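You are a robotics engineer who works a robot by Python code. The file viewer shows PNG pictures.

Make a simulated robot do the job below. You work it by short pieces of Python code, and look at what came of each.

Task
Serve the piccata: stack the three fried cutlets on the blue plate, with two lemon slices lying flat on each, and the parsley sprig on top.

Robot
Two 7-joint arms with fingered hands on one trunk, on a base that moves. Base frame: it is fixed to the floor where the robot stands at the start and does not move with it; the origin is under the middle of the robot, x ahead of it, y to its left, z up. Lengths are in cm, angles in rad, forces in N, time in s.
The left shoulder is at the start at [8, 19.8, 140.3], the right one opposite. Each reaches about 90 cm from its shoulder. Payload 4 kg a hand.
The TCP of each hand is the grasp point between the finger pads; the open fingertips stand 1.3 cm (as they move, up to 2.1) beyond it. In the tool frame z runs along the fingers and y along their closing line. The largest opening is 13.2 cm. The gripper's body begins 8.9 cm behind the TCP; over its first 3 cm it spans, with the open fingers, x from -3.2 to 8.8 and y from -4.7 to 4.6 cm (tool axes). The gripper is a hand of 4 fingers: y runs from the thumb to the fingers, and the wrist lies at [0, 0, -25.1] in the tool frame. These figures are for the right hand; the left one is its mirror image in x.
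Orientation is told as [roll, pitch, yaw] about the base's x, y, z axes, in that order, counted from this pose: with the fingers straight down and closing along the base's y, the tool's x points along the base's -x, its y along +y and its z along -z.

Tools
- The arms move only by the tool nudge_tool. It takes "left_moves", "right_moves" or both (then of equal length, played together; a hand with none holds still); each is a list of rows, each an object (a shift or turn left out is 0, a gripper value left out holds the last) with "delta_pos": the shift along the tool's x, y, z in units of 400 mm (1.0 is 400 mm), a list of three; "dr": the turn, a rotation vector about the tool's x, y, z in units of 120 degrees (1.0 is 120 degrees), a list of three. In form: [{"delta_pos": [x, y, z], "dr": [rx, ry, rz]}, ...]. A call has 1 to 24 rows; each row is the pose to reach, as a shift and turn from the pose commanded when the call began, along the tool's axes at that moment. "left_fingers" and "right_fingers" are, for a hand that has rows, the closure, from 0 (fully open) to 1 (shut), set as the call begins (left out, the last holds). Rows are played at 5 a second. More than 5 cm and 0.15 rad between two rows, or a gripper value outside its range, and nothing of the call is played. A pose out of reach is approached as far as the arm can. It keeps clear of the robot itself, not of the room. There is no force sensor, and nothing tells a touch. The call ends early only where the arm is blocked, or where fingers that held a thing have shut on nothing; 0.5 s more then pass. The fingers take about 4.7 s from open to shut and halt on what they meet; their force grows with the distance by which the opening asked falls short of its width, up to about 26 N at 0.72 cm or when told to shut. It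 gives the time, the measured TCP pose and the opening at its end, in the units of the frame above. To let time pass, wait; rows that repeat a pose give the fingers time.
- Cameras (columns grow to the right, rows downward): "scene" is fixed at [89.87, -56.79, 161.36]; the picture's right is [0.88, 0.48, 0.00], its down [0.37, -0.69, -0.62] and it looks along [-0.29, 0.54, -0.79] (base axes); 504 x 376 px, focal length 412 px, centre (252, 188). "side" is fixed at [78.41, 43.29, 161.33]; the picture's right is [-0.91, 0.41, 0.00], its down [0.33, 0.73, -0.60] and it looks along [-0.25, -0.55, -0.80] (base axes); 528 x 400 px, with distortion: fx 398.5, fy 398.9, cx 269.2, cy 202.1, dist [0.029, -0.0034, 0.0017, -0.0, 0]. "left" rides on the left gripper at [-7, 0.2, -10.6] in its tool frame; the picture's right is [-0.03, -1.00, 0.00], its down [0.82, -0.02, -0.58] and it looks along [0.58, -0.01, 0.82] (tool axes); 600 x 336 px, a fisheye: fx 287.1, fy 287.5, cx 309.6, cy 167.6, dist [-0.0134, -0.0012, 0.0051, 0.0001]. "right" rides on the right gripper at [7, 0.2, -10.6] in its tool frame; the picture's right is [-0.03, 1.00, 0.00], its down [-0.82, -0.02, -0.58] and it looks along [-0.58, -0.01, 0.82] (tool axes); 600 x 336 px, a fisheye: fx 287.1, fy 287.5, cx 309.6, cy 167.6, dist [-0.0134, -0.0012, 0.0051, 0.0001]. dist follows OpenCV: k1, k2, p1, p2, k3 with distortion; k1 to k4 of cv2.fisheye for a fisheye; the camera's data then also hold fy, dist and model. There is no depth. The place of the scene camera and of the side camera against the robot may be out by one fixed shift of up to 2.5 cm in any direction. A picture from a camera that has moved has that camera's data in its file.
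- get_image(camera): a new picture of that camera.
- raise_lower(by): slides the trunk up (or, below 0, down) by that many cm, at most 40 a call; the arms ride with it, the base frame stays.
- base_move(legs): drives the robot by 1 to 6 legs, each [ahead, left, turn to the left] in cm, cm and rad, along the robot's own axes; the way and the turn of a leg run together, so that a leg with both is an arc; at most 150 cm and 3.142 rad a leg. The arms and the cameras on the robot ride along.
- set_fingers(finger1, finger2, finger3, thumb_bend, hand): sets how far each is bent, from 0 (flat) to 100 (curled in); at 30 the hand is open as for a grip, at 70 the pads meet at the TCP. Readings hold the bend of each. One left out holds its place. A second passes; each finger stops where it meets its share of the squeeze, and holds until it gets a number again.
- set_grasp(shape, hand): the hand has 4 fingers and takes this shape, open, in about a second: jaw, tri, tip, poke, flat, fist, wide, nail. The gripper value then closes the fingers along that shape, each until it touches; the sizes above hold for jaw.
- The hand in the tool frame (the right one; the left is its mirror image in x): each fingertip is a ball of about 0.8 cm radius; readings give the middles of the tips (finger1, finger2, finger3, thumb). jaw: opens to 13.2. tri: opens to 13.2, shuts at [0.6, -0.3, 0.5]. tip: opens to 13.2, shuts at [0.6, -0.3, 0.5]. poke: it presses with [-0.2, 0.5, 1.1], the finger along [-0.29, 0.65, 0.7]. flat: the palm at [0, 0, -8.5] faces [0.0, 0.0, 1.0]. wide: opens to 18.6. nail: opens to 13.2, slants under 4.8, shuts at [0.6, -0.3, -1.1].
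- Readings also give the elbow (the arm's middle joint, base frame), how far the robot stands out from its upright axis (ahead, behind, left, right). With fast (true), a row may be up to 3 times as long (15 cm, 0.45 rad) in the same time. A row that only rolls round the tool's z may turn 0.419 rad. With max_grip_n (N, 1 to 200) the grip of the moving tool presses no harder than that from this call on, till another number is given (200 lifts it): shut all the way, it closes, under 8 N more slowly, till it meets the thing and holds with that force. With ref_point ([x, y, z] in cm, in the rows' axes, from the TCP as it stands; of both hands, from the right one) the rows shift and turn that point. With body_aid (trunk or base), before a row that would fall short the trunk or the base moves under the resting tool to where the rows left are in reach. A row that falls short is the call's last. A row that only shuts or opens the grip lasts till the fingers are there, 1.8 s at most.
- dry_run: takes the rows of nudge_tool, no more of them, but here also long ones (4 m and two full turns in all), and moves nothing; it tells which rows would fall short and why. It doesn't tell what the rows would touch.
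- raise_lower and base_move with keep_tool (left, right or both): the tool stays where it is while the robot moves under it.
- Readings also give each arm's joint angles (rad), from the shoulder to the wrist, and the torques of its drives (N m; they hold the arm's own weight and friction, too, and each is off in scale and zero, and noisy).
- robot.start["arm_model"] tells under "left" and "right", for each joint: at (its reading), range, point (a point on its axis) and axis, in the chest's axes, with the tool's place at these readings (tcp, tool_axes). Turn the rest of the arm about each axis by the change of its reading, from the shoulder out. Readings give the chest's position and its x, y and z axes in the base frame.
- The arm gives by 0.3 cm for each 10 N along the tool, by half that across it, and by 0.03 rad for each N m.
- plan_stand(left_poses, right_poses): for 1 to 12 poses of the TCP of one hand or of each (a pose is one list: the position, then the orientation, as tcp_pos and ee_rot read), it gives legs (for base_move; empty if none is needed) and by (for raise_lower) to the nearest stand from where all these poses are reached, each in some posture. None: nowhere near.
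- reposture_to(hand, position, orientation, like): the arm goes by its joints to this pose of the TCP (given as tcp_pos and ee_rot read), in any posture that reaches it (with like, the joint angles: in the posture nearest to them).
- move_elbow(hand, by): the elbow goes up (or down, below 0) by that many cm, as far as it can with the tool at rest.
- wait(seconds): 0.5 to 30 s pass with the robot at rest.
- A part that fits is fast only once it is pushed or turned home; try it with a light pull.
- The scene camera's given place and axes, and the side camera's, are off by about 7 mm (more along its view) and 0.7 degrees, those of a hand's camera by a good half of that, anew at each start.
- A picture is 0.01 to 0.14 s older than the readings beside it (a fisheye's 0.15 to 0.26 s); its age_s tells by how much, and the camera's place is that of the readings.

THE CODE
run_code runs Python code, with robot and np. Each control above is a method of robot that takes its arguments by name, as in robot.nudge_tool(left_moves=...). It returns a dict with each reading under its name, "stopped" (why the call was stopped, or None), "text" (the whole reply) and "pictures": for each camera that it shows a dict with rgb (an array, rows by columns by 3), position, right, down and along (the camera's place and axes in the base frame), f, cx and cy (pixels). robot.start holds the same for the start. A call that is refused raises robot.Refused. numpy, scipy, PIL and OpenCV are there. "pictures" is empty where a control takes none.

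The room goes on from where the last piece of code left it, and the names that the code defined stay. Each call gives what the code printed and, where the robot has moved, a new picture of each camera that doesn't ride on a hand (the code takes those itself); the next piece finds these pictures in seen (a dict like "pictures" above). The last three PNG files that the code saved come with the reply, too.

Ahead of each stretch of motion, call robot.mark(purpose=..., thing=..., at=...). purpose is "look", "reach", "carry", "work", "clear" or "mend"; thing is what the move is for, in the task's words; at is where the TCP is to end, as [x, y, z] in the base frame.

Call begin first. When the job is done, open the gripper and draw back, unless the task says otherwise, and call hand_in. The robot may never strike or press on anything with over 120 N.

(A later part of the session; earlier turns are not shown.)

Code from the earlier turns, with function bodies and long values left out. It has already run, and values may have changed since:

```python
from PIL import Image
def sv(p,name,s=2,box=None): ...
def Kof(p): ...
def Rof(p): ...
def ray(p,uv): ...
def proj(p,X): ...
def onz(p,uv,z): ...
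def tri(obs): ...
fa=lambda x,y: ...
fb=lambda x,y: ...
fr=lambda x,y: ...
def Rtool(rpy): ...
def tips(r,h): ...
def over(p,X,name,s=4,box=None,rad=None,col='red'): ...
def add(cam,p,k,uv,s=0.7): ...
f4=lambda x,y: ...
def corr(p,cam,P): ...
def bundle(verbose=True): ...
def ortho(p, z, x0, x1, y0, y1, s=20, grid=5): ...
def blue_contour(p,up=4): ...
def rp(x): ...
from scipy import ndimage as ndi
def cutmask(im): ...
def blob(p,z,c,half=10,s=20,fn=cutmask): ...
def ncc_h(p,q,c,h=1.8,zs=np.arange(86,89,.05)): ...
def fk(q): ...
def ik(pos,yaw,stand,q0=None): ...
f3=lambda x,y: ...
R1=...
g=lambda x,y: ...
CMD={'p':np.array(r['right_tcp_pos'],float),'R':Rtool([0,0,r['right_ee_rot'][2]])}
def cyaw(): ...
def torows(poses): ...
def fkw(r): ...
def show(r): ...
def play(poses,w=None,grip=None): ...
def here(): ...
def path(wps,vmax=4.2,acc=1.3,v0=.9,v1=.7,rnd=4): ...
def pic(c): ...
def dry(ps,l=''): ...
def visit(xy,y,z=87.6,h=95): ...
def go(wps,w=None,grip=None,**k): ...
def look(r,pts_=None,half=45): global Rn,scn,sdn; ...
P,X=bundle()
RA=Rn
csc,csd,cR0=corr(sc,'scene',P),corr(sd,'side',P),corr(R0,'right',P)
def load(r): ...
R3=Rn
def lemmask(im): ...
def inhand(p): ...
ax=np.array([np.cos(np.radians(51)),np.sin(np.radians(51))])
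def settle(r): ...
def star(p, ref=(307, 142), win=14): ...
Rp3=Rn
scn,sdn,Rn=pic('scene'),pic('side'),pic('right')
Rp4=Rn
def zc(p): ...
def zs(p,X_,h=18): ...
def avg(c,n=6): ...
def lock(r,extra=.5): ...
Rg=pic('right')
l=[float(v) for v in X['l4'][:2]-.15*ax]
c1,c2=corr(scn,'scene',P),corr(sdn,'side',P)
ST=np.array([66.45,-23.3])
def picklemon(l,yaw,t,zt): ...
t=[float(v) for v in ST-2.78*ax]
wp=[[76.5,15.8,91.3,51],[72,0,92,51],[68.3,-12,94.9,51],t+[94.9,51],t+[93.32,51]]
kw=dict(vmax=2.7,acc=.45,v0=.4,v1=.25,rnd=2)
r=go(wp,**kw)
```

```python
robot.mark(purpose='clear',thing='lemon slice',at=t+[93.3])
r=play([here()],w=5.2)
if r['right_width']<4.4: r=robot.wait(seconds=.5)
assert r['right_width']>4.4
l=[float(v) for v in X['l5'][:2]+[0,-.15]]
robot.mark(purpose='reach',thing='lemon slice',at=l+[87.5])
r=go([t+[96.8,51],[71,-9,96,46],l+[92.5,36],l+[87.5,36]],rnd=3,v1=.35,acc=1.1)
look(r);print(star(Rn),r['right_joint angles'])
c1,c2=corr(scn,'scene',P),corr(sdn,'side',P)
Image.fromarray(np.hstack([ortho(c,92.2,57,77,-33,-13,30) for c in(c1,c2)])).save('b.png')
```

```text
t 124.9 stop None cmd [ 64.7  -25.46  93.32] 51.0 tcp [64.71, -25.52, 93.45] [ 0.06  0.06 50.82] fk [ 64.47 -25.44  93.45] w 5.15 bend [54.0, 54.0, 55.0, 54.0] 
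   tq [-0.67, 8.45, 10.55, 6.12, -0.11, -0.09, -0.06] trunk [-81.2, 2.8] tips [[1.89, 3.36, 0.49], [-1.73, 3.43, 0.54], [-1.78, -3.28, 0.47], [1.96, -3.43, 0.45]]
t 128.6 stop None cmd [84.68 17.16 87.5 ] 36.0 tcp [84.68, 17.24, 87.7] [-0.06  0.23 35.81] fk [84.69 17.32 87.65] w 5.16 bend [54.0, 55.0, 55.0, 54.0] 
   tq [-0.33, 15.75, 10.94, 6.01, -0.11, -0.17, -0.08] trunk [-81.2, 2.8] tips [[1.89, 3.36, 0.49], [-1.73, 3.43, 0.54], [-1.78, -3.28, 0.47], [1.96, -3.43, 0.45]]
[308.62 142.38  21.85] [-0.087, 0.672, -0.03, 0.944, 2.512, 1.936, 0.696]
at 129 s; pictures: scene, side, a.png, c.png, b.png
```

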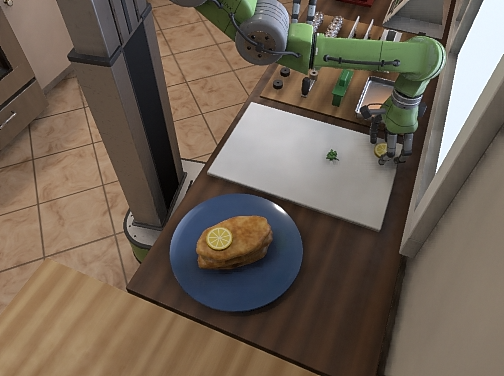

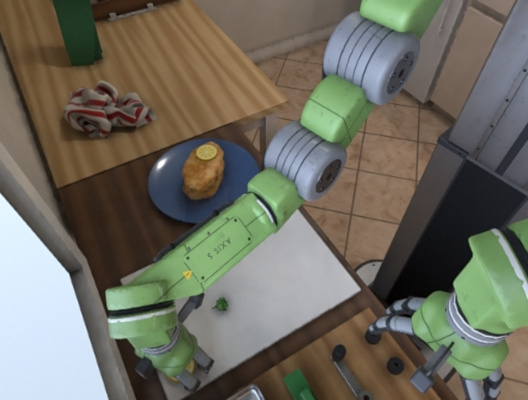

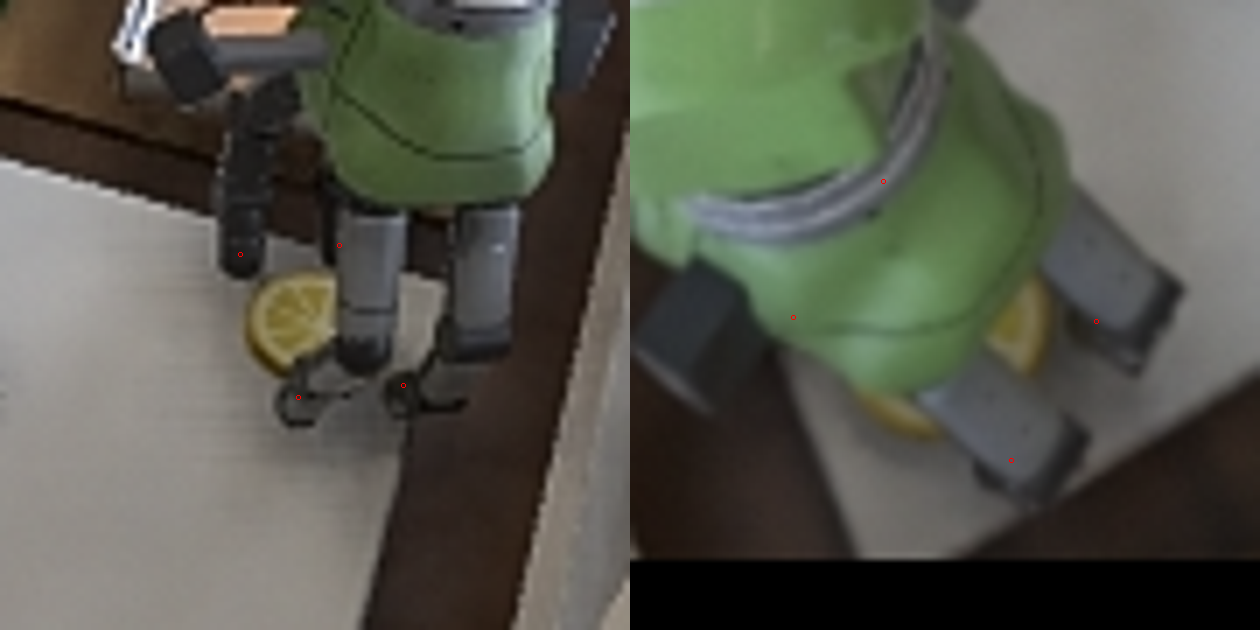

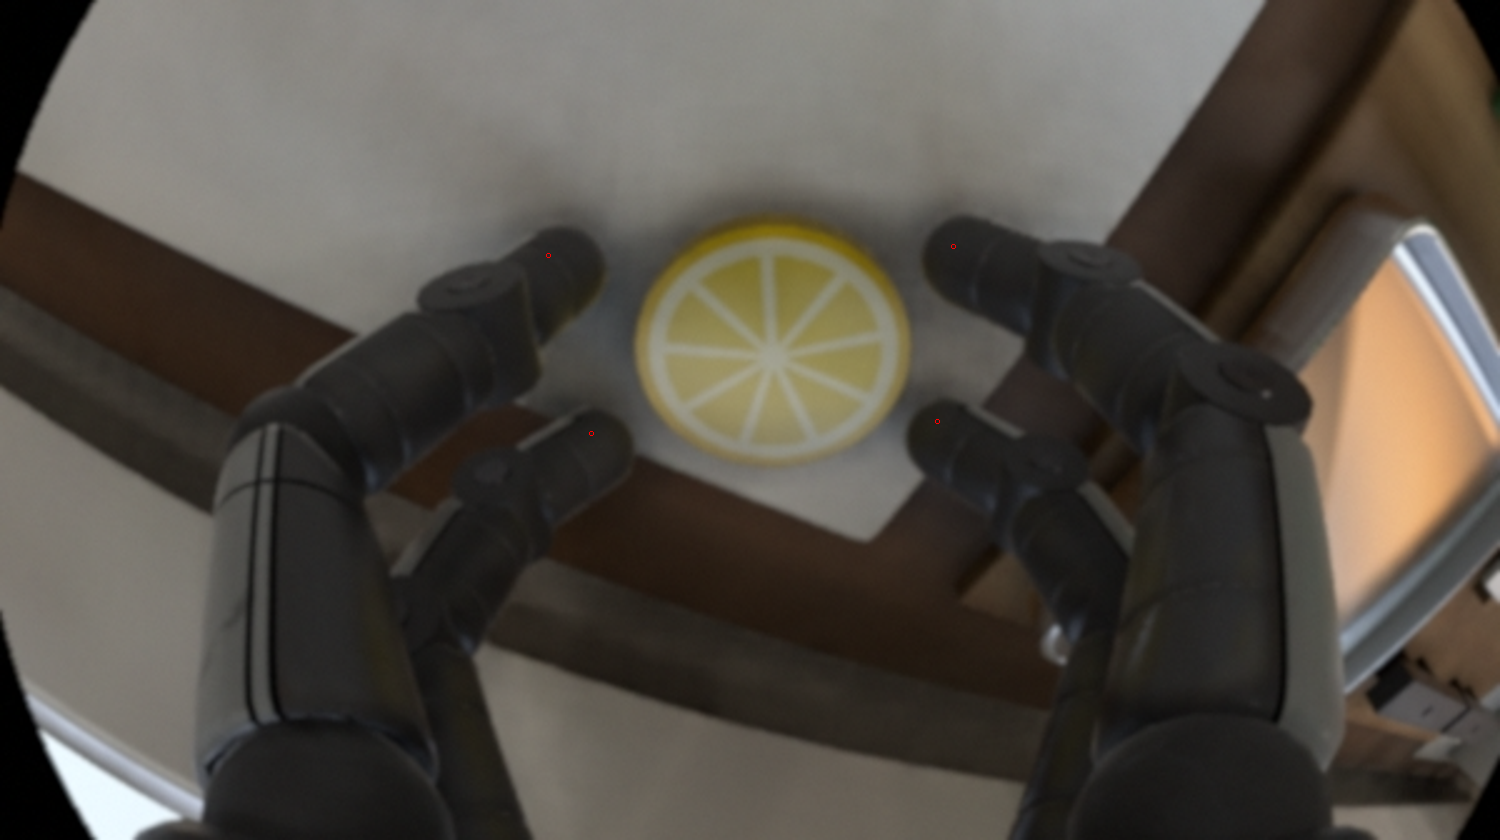

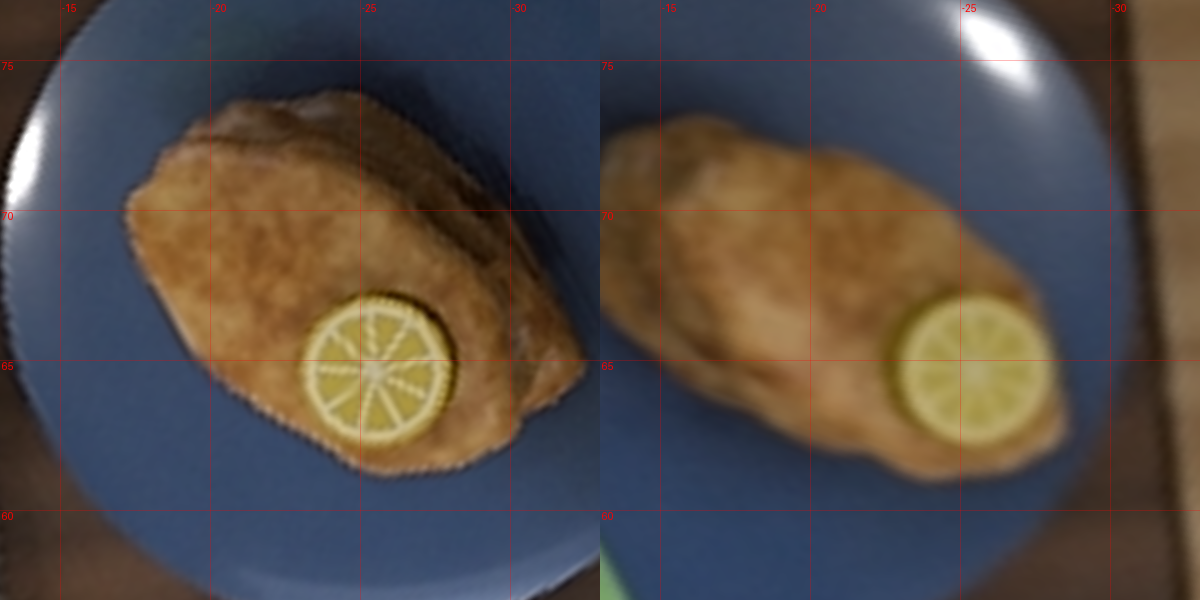

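```python
t=[68.08,-21.25]
r=picklemon(l,36,t,93.32)
s1=star(pic('right'))
if s1[1]>135.5 and s1[2]>15 and r['right_width']>2.65:
    wp=[[84,15.6,90.9,36],[76.5,-1,92,44],[71.5,-12,94.9,50],t+[94.9,51],t+[93.32,51]];print(len(path(wp,**kw)))
    r=go(wp,**kw)
look(r);print(star(Rn))
```

```text
t 130.0 stop None cmd [84.68 17.16 87.5 ] 36.0 tcp [84.7, 17.2, 87.69] [-0.06  0.17 35.81] fk [84.62 17.24 87.55] w 3.11 bend [60.0, 60.0, 61.0, 61.0] 
   tq [-0.78, 16.34, 10.41, 5.5, -0.23, -0.01, -0.1] trunk [-81.2, 2.8] tips [[1.82, 2.44, 0.48], [-1.8, 2.5, 0.46], [-1.81, -2.41, 0.45], [1.83, -2.19, 0.45]]
t 130.7 stop None cmd [84.68 17.16 87.5 ] 36.0 tcp [84.69, 17.21, 87.71] [-0.06  0.17 35.81] fk [84.65 17.25 87.61] w 3.02 bend [61.0, 61.0, 61.0, 62.0] 
   tq [-0.62, 15.69, 10.69, 5.78, -0.17, -0.12, -0.04] trunk [-81.2, 2.8] tips [[1.82, 2.31, 0.52], [-1.76, 2.4, 0.53], [-1.84, -2.27, 0.44], [1.89, -2.16, 0.5]]
[307.12 141.88  20.55]
t 133.9 stop None cmd [84.68 17.16 89.7 ] 36.0 tcp [84.72, 17.27, 89.79] [ 0.    0.11 35.92] fk [84.73 17.15 89.73] w 2.91 bend [63.0, 62.0, 62.0, 62.0] 
   tq [-0.45, 17.16, 11.47, 6.15, -0.08, -0.04, -0.09] trunk [-81.2, 2.8] tips [[1.82, 1.99, 0.38], [-1.78, 2.11, 0.43], [-1.78, -2.15, 0.37], [1.94, -1.77, 0.47]]
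[304.38 138.38  18.85]
22
t 138.8 stop None cmd [ 68.08 -21.25  93.32] 51.0 tcp [68.18, -21.28, 93.4] [ 0.06  0.   50.82] fk [ 68.05 -21.31  93.31] w 2.91 bend [64.0, 63.0, 61.0, 62.0] 
   tq [-0.81, 8.42, 10.52, 6.48, -0.1, -0.18, -0.02] trunk [-81.2, 2.8] tips [[1.82, 1.86, 0.43], [-1.78, 2.11, 0.43], [-1.75, -2.29, 0.58], [1.95, -1.89, 0.37]]
[302.62 138.62  23.48]
at 139 s; pictures: scene, side, a.png, c.png
```

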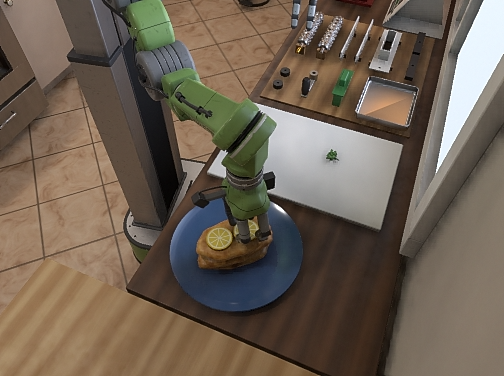

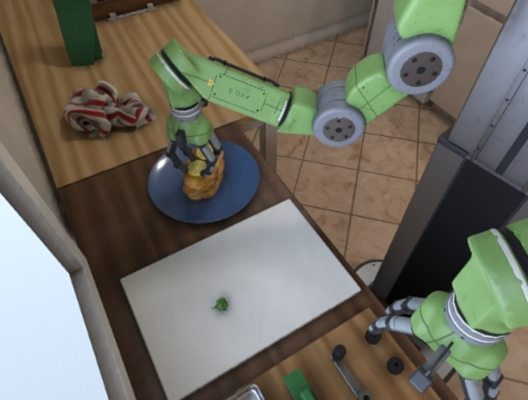

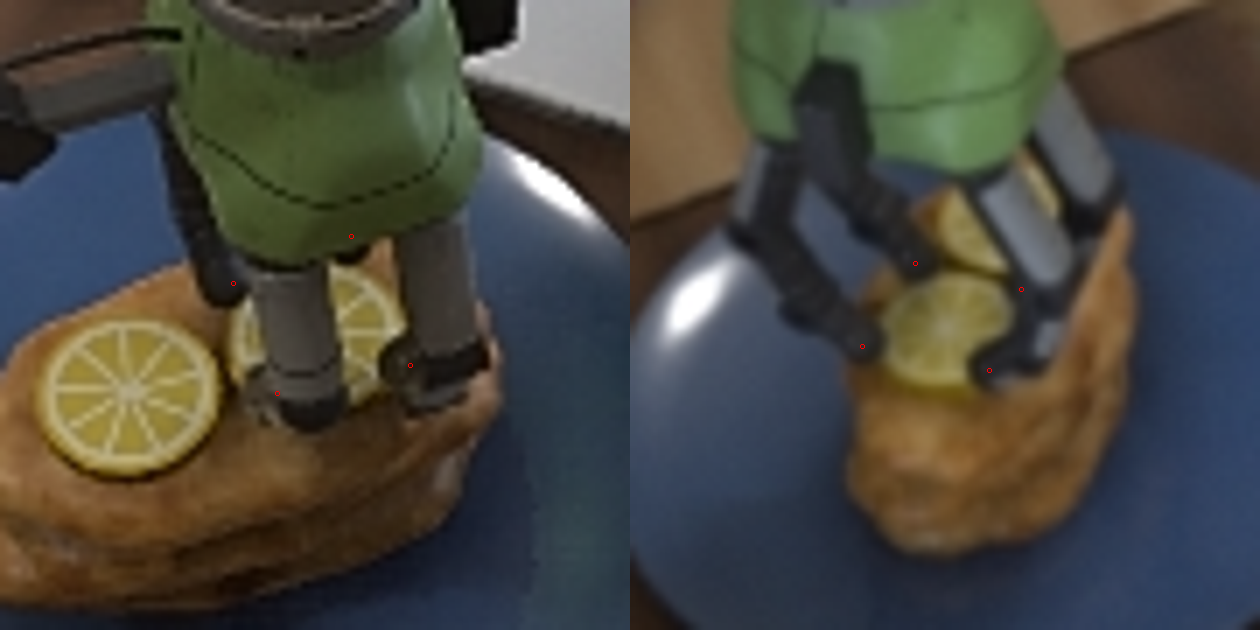

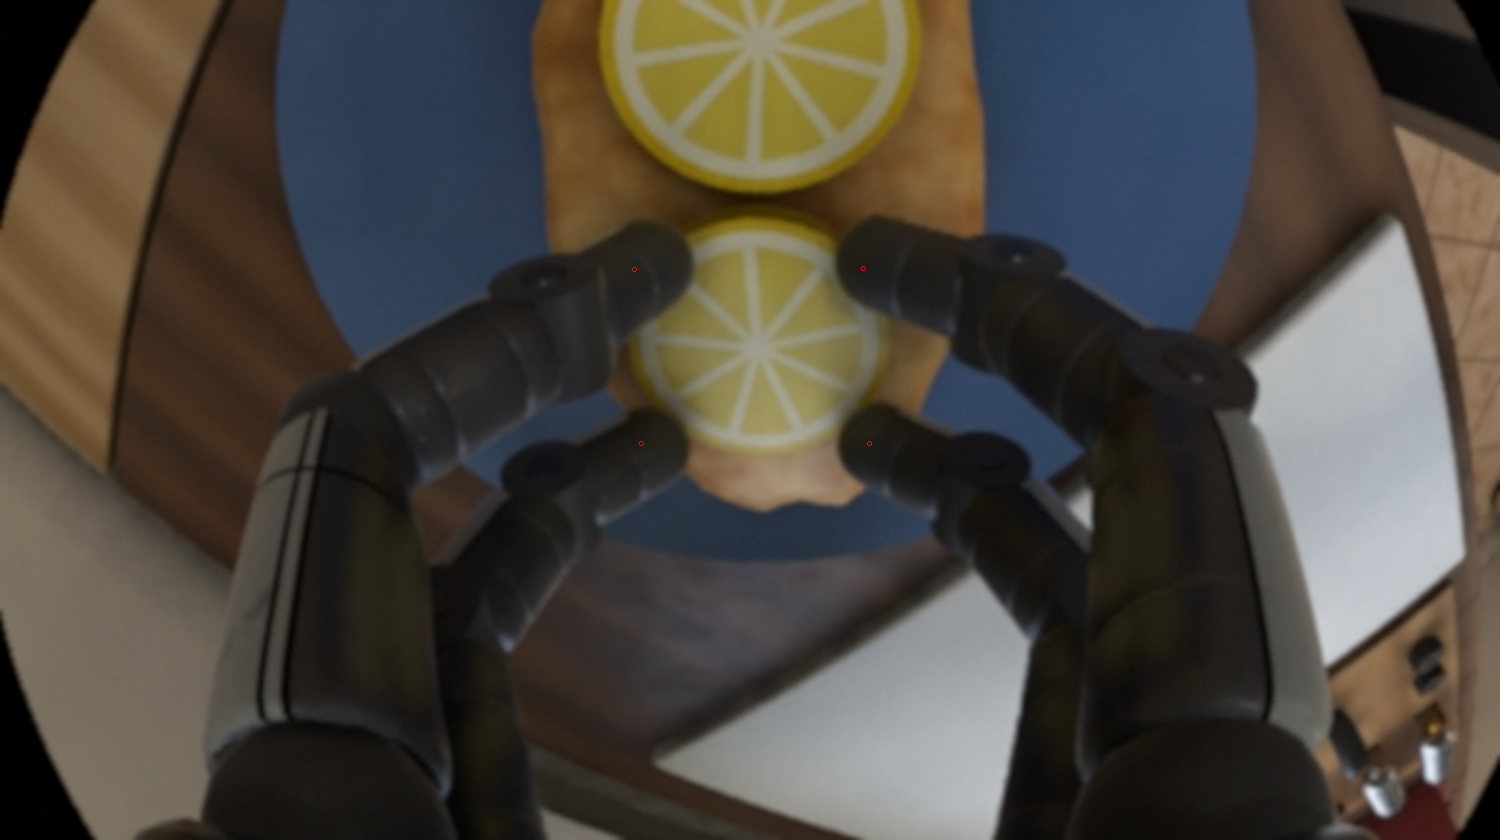

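```python
views=[corr(x,'right',P) for x in(R1,R3,Rp3,Rp4,Rg,RA)]+[csc,csd]
def grn(im):
    im=np.asarray(im).astype(float);return (im[...,1]-im[...,0]>6)&(im[...,1]-im[...,2]>4)&(im[...,0]<110)
ims=[]
for v in views:
    u=np.round(proj(v,X['pars'])).astype(int);h=int(3.2*v['f']/np.linalg.norm(v['position']-X['pars']))
    ims.append(np.array(over(v,[[74.1,9.55,86.1],[74.1,9.55,87.1],[74.1,9.55,88.1]],None,300/(2*h),(u[0]-h,u[1]-h,u[0]+h,u[1]+h)).resize((300,300))))
Image.fromarray(np.vstack([np.hstack(ims[:4]),np.hstack(ims[4:])])).save('a.png')
G=np.stack(np.meshgrid(np.arange(71,78,.1),np.arange(6,13,.1),np.arange(86.1,90,.1),indexing='ij'),-1);cnt=np.zeros(G.shape[:3])
for i in(0,1,3,4,6,7):
    v=views[i];m=ndi.binary_fill_holes(ndi.binary_dilation(grn(v['rgb'])));u=np.round(proj(v,G.reshape(-1,3))).astype(int)
    cnt+=m[np.clip(u[:,1],0,m.shape[0]-1),np.clip(u[:,0],0,m.shape[1]-1)].reshape(cnt.shape)
H=G[cnt>=6];print(H.mean(0),H.min(0),H.max(0))
for z in np.arange(86.1,88.6,.3):
    q=H[abs(H[:,2]-z)<.05]
    if len(q):print(round(z,1),q.mean(0)[:2],q.min(0)[:2],q.max(0)[:2])
```

```text
[74.08  9.66 87.12] [72.9  8.2 86.1] [75.4 11.1 88.6]
86.1 [74.35 10.06] [73.4  9.2] [75.2 10.8]
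86.4 [74.24  9.92] [73.1  8.8] [75.4 11. ]
86.7 [74.15  9.75] [72.9  8.5] [75.4 11. ]
87.0 [74.07  9.65] [72.9  8.3] [75.3 11. ]
87.3 [74.05  9.6 ] [73.   8.2] [75.3 10.9]
87.6 [74.02  9.59] [73.   8.3] [75.1 10.9]
87.9 [73.93  9.48] [73.2  8.4] [74.7 10.7]
88.2 [73.88  9.25] [73.3  8.5] [74.5 10. ]
88.5 [73.79  9.05] [73.5  8.7] [74.1  9.3]
at 139 s; pictures: a.png
```

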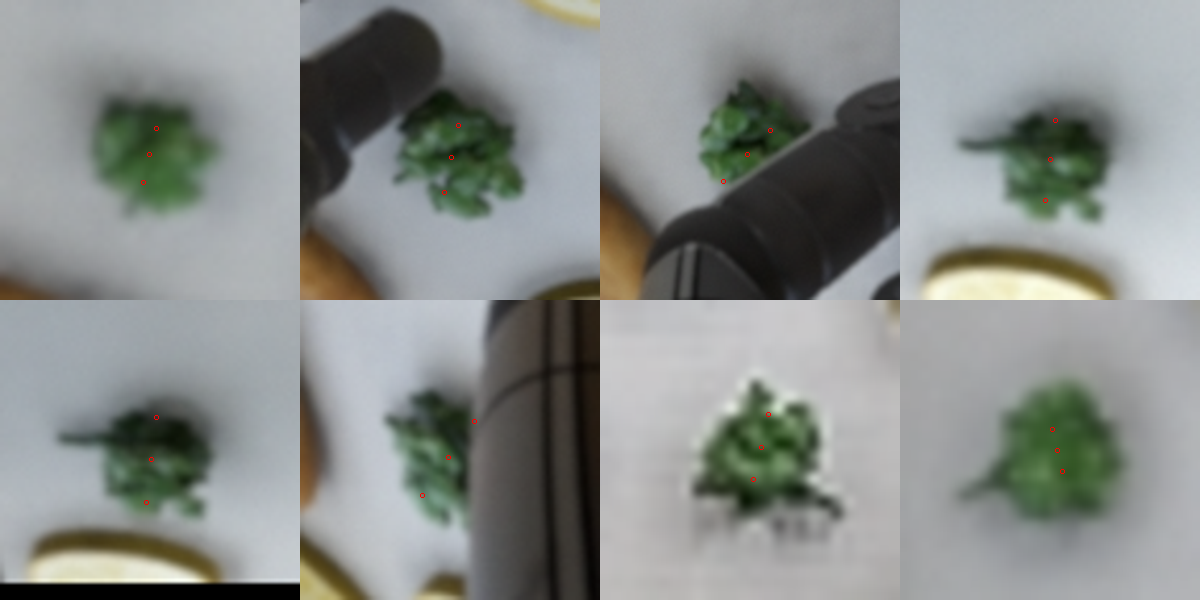

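```python
robot.mark(purpose='clear',thing='lemon slice',at=t+[97.3])
r=play([here()],w=5.2)
if r['right_width']<4.4: r=robot.wait(seconds=.5)
assert r['right_width']>4.4
r=go([t+[97.3,51]],v1=1.5,grip=10)
PA=np.array([74.1,9.6]);yp=5
pp=[float(v) for v in PA-(Rtool([0,0,np.radians(yp)])@[.6,-.3,0])[:2]]
robot.mark(purpose='reach',thing='parsley sprig',at=pp+[87.75])
r=robot.set_grasp(shape='tri',hand='right');show(r)
r=go([[70.5,-8,97,32],pp+[94,yp],pp+[90.3,yp]],w=4.2,rnd=3,v1=.5,acc=.7,vmax=2.9)
look(r,np.array([[74.1,9.6,87.1]]))
c1,c2=corr(scn,'scene',P),corr(sdn,'side',P)
Image.fromarray(np.hstack([ortho(c,92.2,57,77,-33,-13,30) for c in(c1,c2)])).save('b.png')
```

```text
t 139.8 stop None cmd [ 68.08 -21.25  93.32] 51.0 tcp [68.18, -21.28, 93.41] [ 0.06  0.   50.82] fk [ 68.04 -21.32  93.31] w 5.13 bend [54.0, 55.0, 55.0, 54.0] 
   tq [-0.78, 8.83, 10.43, 6.2, -0.16, -0.06, -0.07] trunk [-81.4, 2.6] tips [[1.84, 3.38, 0.46], [-1.81, 3.29, 0.5], [-1.8, -3.28, 0.49], [1.76, -3.39, 0.55]]
t 140.9 stop None cmd [ 68.08 -21.25  97.3 ] 51.0 tcp [68.03, -21.25, 97.51] [-0.06  0.   50.82] fk [ 68.03 -21.25  97.36] w 5.15 bend [54.0, 55.0, 54.0, 54.0] 
   tq [-0.8, 9.15, 10.69, 5.85, -0.19, 0.02, -0.1] trunk [-81.4, 2.6] tips [[1.84, 3.38, 0.46], [-1.81, 3.29, 0.5], [-1.79, -3.39, 0.55], [1.76, -3.39, 0.55]]
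t 141.8 stop None cmd [ 68.08 -21.25  97.3 ] 51.0 tcp [68.05, -21.26, 97.48] [ 0.06  0.   50.82] fk [ 68.09 -21.28  97.37] w 12.48 bend [31.0, 30.0, 30.0, 32.0] 
   tq [-0.58, 8.81, 11.0, 6.09, -0.15, -0.1, -0.05] trunk [-81.4, 2.6] tips [[1.84, 7.33, 0.47], [-1.84, 7.28, 0.59], [-1.83, -7.27, 0.7], [1.78, -7.41, 0.44]]
t 145.7 stop None cmd [74.67  9.95 90.3 ] 5.0 tcp [74.85, 9.95, 90.3] [0.06 0.23 5.1 ] fk [74.66 10.01 90.45] w 4.23 bend [57.0, 57.0, 58.0, 57.0] 
   tq [-0.65, 10.84, 9.6, 6.58, -0.13, -0.01, -0.08] trunk [-81.4, 2.6] tips [[1.83, 2.93, 0.56], [-1.78, 2.96, 0.53], [-1.86, -2.79, 0.5], [1.82, -2.9, 0.54]]
at 146 s; pictures: scene, side, a.png, c.png, b.png
```

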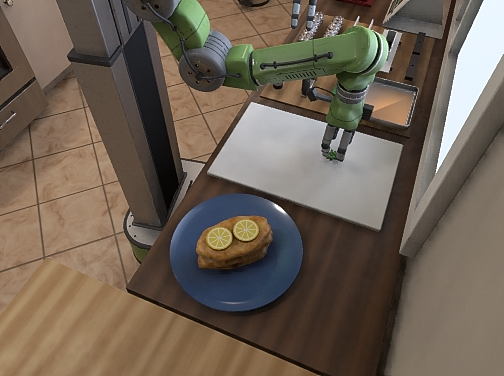

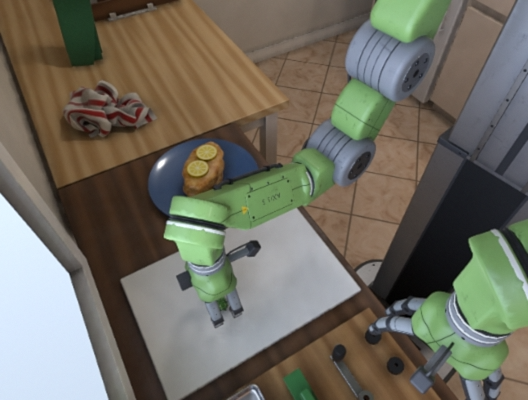

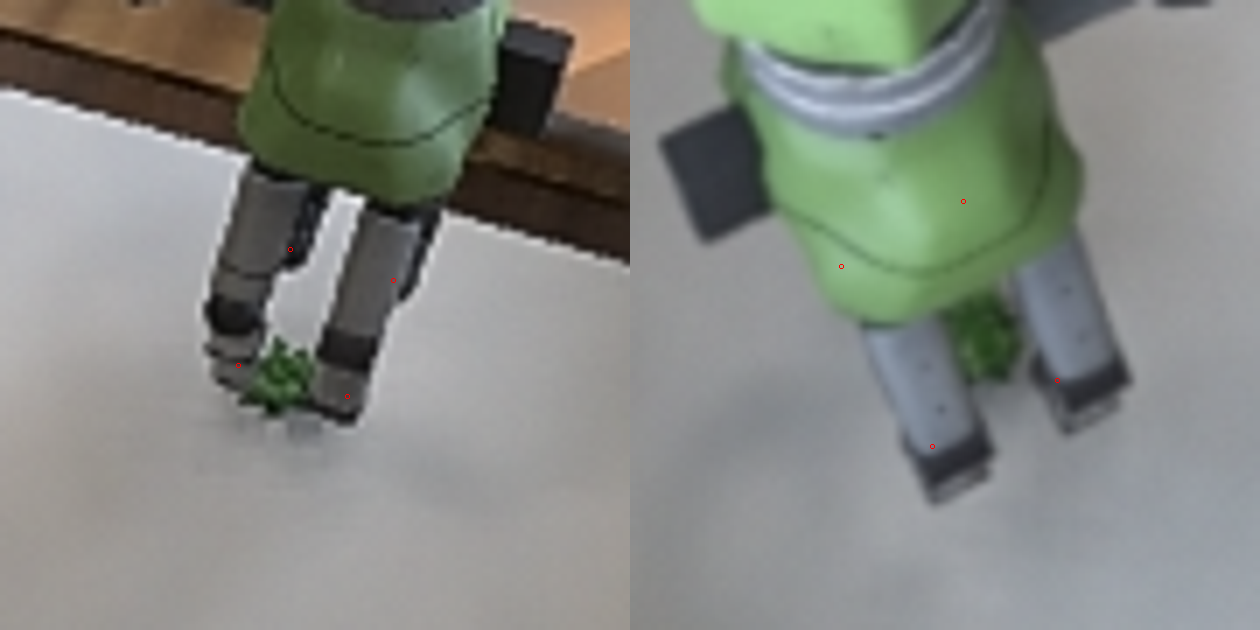

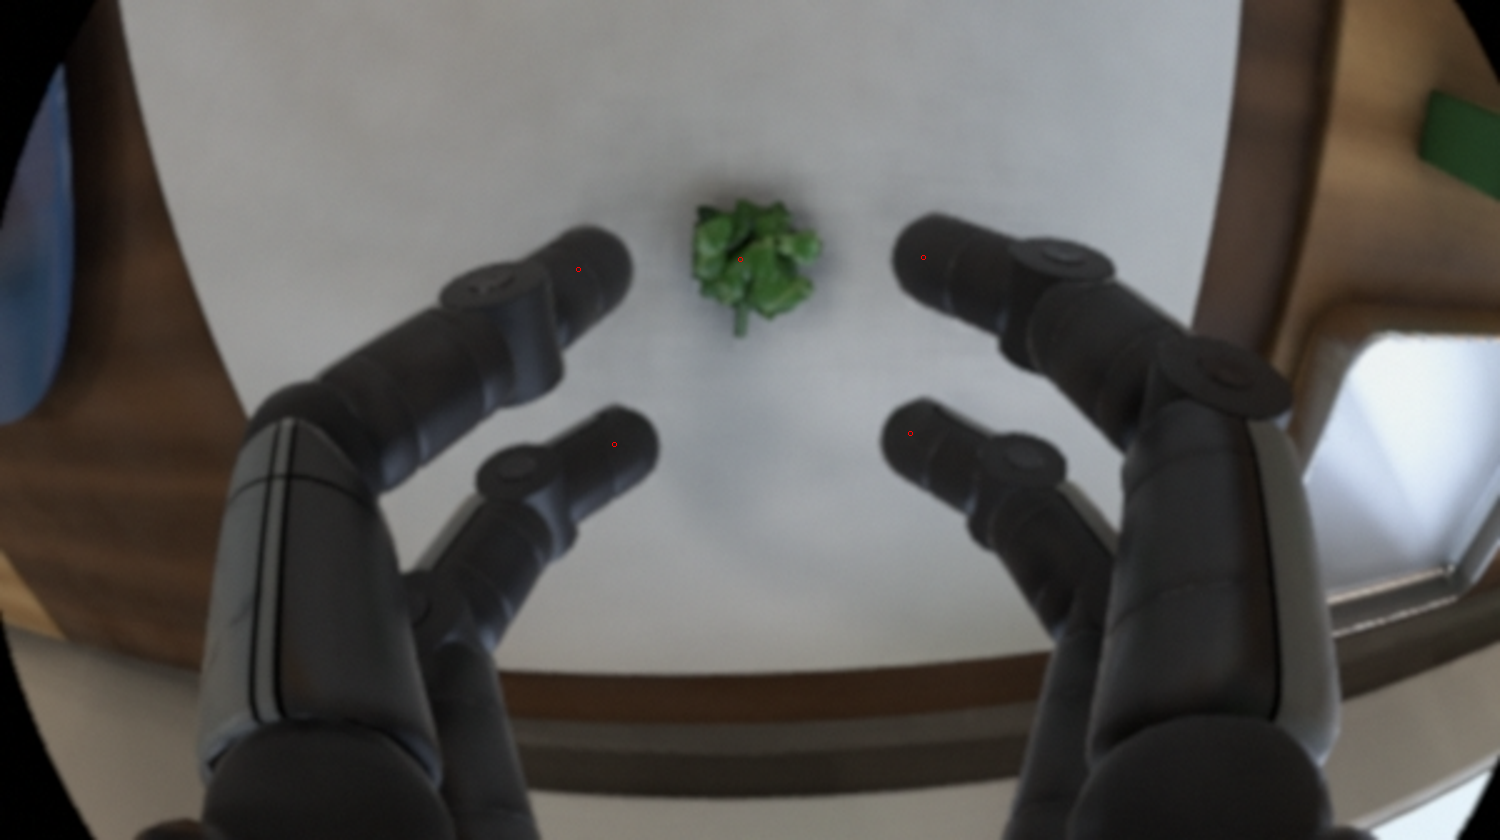

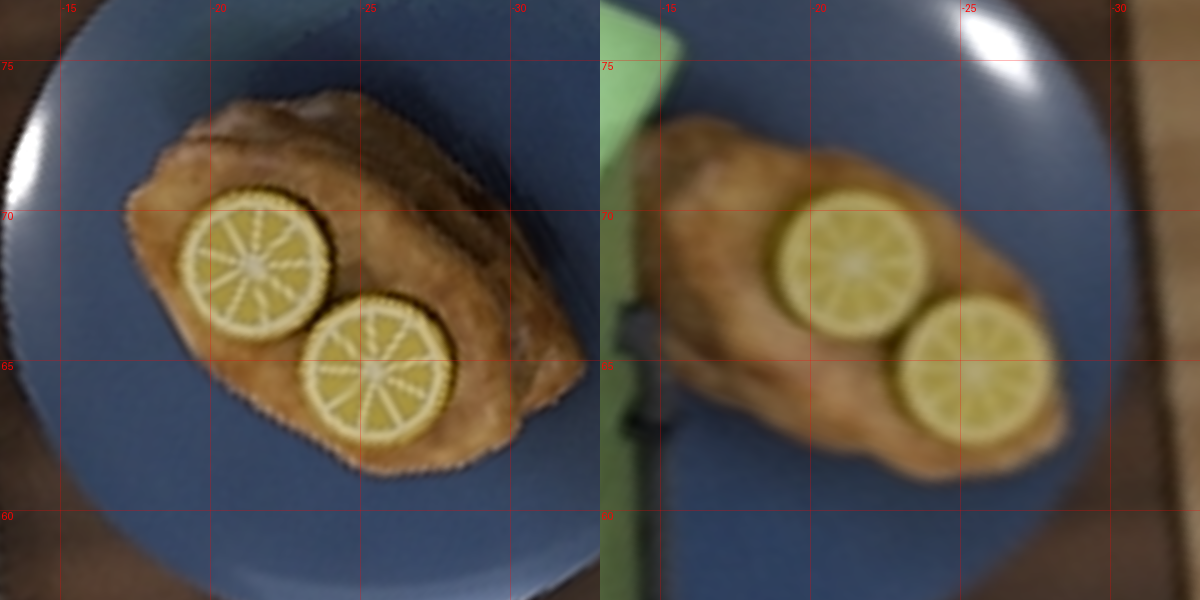

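```python
PA=np.array([74.08,9.67])
pp=[float(v) for v in PA-(Rtool([0,0,np.radians(yp)])@[1.82,0,0])[:2]]
robot.mark(purpose='reach',thing='parsley sprig',at=pp+[87.7])
r=go([pp+[89.2,yp],pp+[87.7,yp]],v0=.6,v1=.3,acc=.4,rnd=1)
Rq=pic('right');sv(Rq,'b.png',2.5)
r=play([here()],w=0,grip=3)
r=robot.wait(seconds=.5);show(r)
look(r,np.array([[74.1,9.6,87.1]]));Rq2=Rn
```

```text
t 146.9 stop None cmd [75.89  9.83 87.7 ] 5.0 tcp [75.82, 9.73, 87.65] [0.11 0.34 5.04] fk [75.74  9.86 87.72] w 4.23 bend [57.0, 57.0, 58.0, 57.0] 
   tq [-0.44, 11.44, 9.81, 6.84, -0.09, -0.11, -0.03] trunk [-81.4, 2.6] tips [[1.83, 2.93, 0.56], [-1.78, 2.96, 0.53], [-1.86, -2.79, 0.5], [1.82, -2.9, 0.54]]
t 149.2 stop None cmd [75.89  9.83 87.7 ] 5.0 tcp [75.83, 9.73, 87.7] [0.11 0.34 5.04] fk [75.78  9.91 87.82] w 1.57 bend [63.0, 70.0, 71.0, 62.0] 
   tq [-0.79, 11.88, 9.44, 6.13, -0.1, -0.1, -0.05] trunk [-81.4, 2.6] tips [[1.71, 1.89, 0.46], [-1.85, 0.71, 0.55], [-1.8, -0.56, 0.48], [1.81, -2.14, 0.48]]
t 149.7 stop None cmd [75.89  9.83 87.7 ] 5.0 tcp [75.83, 9.73, 87.68] [0.11 0.34 5.04] fk [75.82  9.89 87.82] w 1.48 bend [63.0, 70.0, 71.0, 62.0] 
   tq [-0.64, 11.61, 9.56, 6.32, -0.11, -0.02, -0.08] trunk [-81.4, 2.6] tips [[1.71, 1.89, 0.46], [-1.79, 0.6, 0.57], [-1.8, -0.56, 0.48], [1.83, -2.02, 0.5]]
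at 150 s; pictures: scene, side, b.png, a.png, c.png
```

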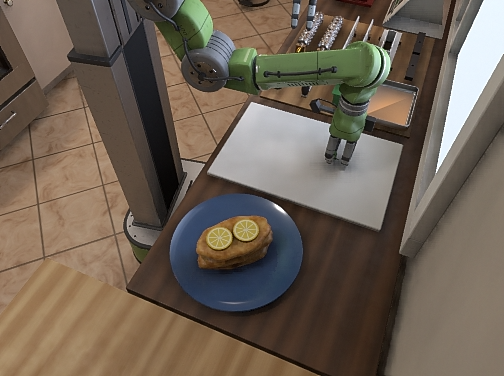

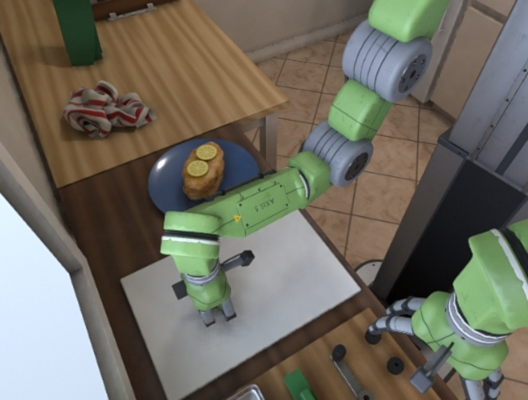

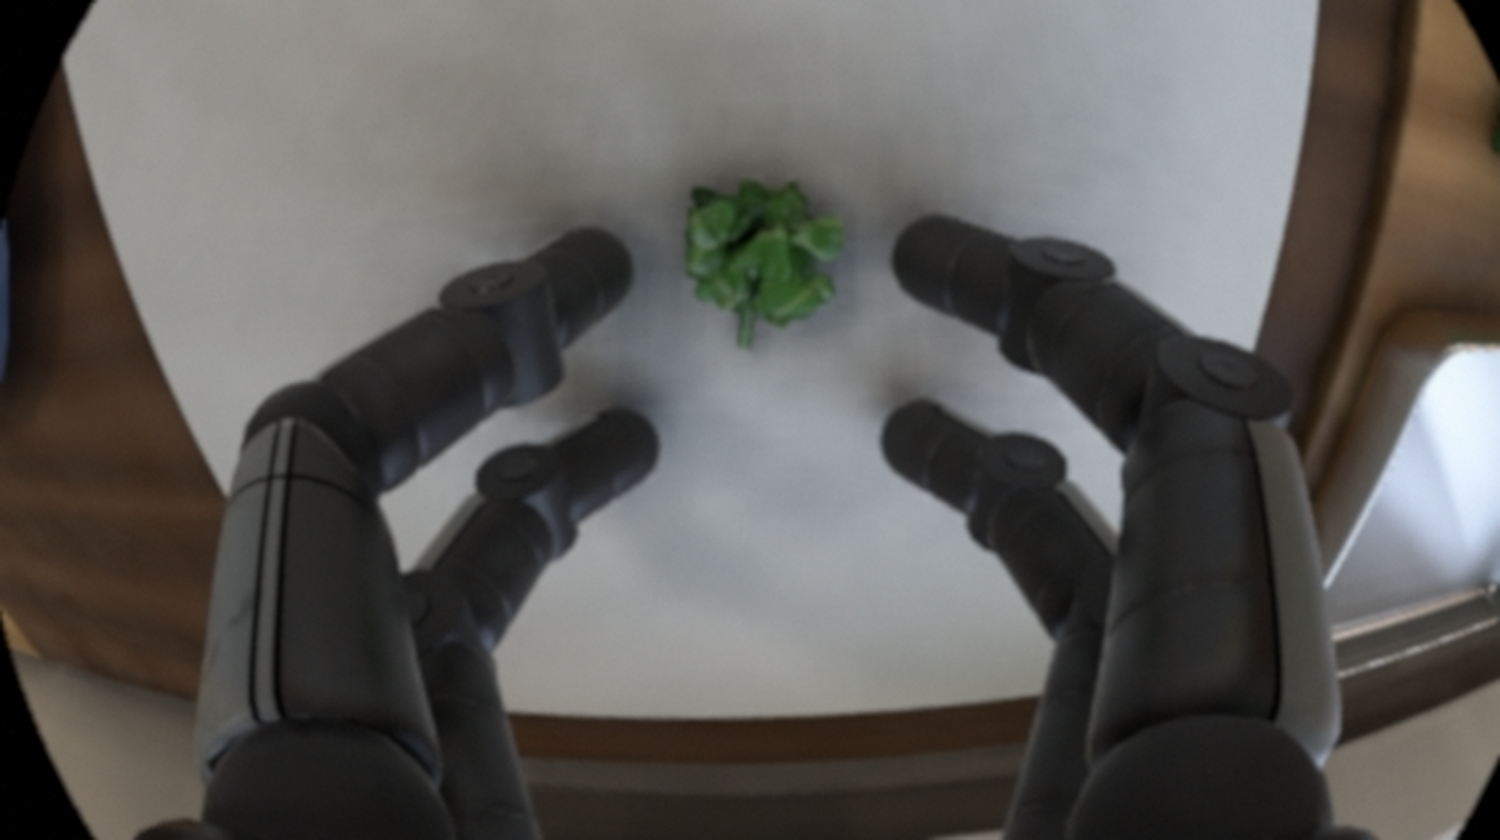

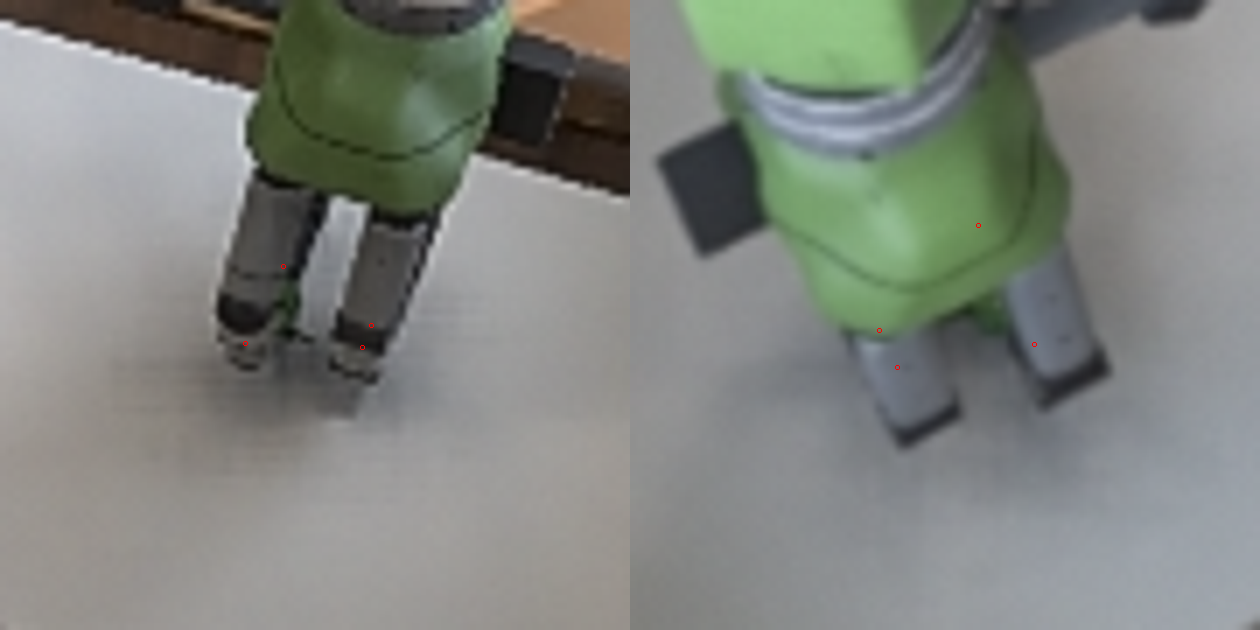

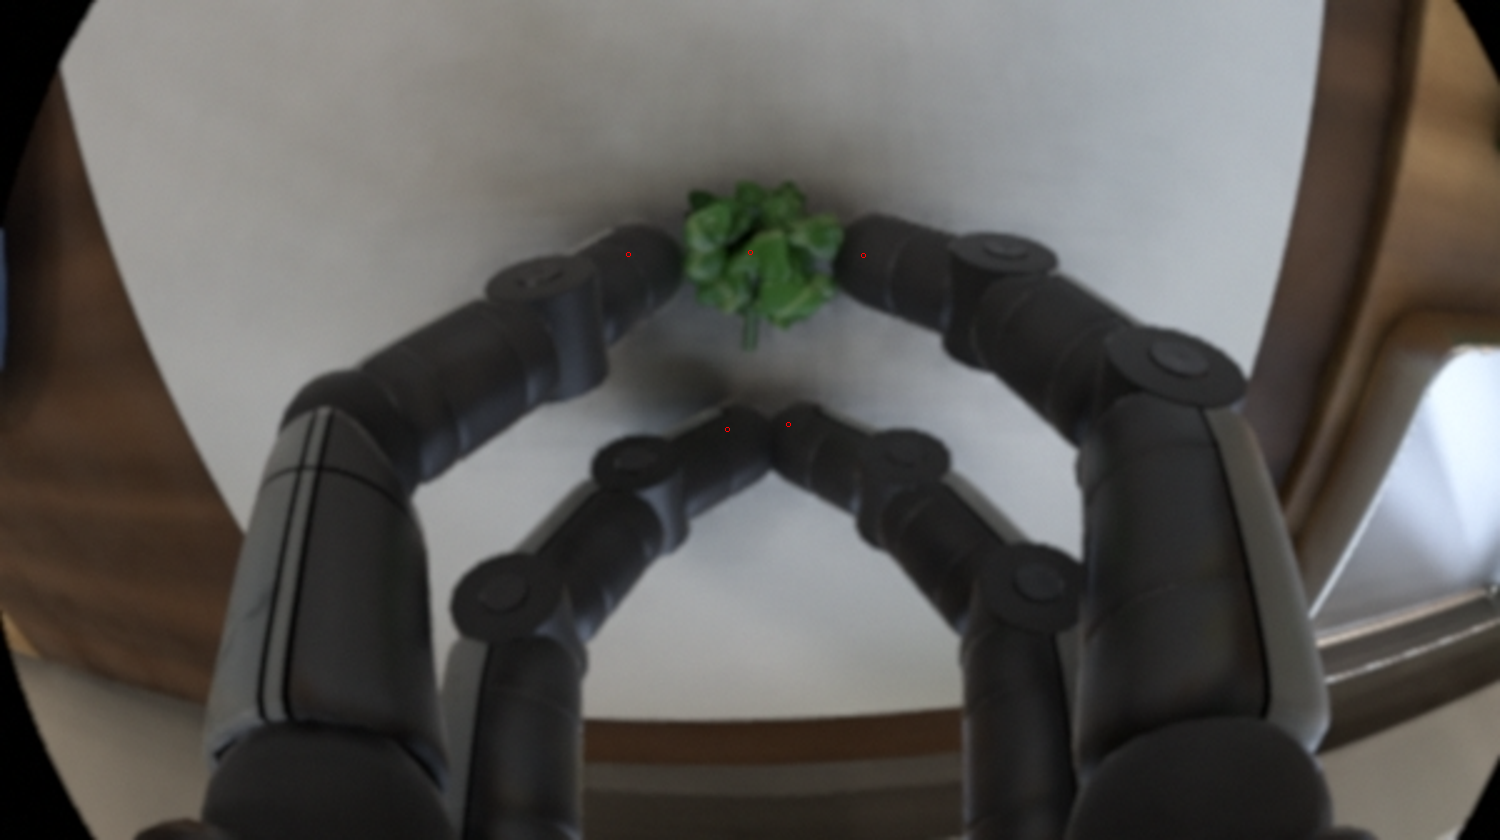

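```python
def gcen(p):
    m=grn(p['rgb']);m[:50]=False;m[160:]=False;m[:,:250]=False;m[:,360:]=False;i,j=np.nonzero(m);return np.array([j.mean(),i.mean(),np.sqrt(len(i))])
g0=gcen(Rq2)
TP=np.array([66.42,-23.45])
t=[float(v) for v in TP-(Rtool([0,0,np.radians(yp)])@[1.8,-.07,0])[:2]]
robot.mark(purpose='carry',thing='parsley sprig',at=t+[93.8])
r=go([pp+[90.3,yp]],v0=.4,acc=.4,v1=1.2)
g1=gcen(pic('right'));print(g0,g1)
if np.abs(g1-g0).max()<4:
    r=go([[71.3,-10,96.3,yp],t+[96.3,yp],t+[93.8,yp]],vmax=3.0,acc=.55,v0=.6,v1=.25,rnd=2.5)
look(r,np.array([[TP[0],TP[1],92.2]]));print(gcen(Rn))
```

```text
t 150.9 stop None cmd [75.89  9.83 90.3 ] 5.0 tcp [75.9, 9.86, 90.52] [0.11 0.23 5.04] fk [75.79 10.   90.41] w 1.47 bend [63.0, 70.0, 71.0, 62.0] 
   tq [-0.84, 12.32, 9.56, 6.03, -0.21, 0.01, -0.1] trunk [-81.4, 2.6] tips [[1.71, 1.89, 0.46], [-1.79, 0.6, 0.57], [-1.8, -0.56, 0.48], [1.83, -2.02, 0.5]]
[303.39 102.18  55.15] [303.74 101.98  54.6 ]
t 155.5 stop None cmd [ 68.21 -23.22  93.8 ] 5.0 tcp [68.15, -23.19, 93.91] [0.11 0.34 5.04] fk [ 68.04 -23.18  93.91] w 1.47 bend [63.0, 70.0, 71.0, 62.0] 
   tq [-0.77, 9.47, 10.29, 6.22, -0.14, -0.07, -0.04] trunk [-81.4, 2.6] tips [[1.71, 1.89, 0.46], [-1.79, 0.6, 0.57], [-1.8, -0.56, 0.48], [1.83, -2.02, 0.5]]
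[303.55 101.43  53.24]
at 156 s; pictures: scene, side, a.png, c.png
```

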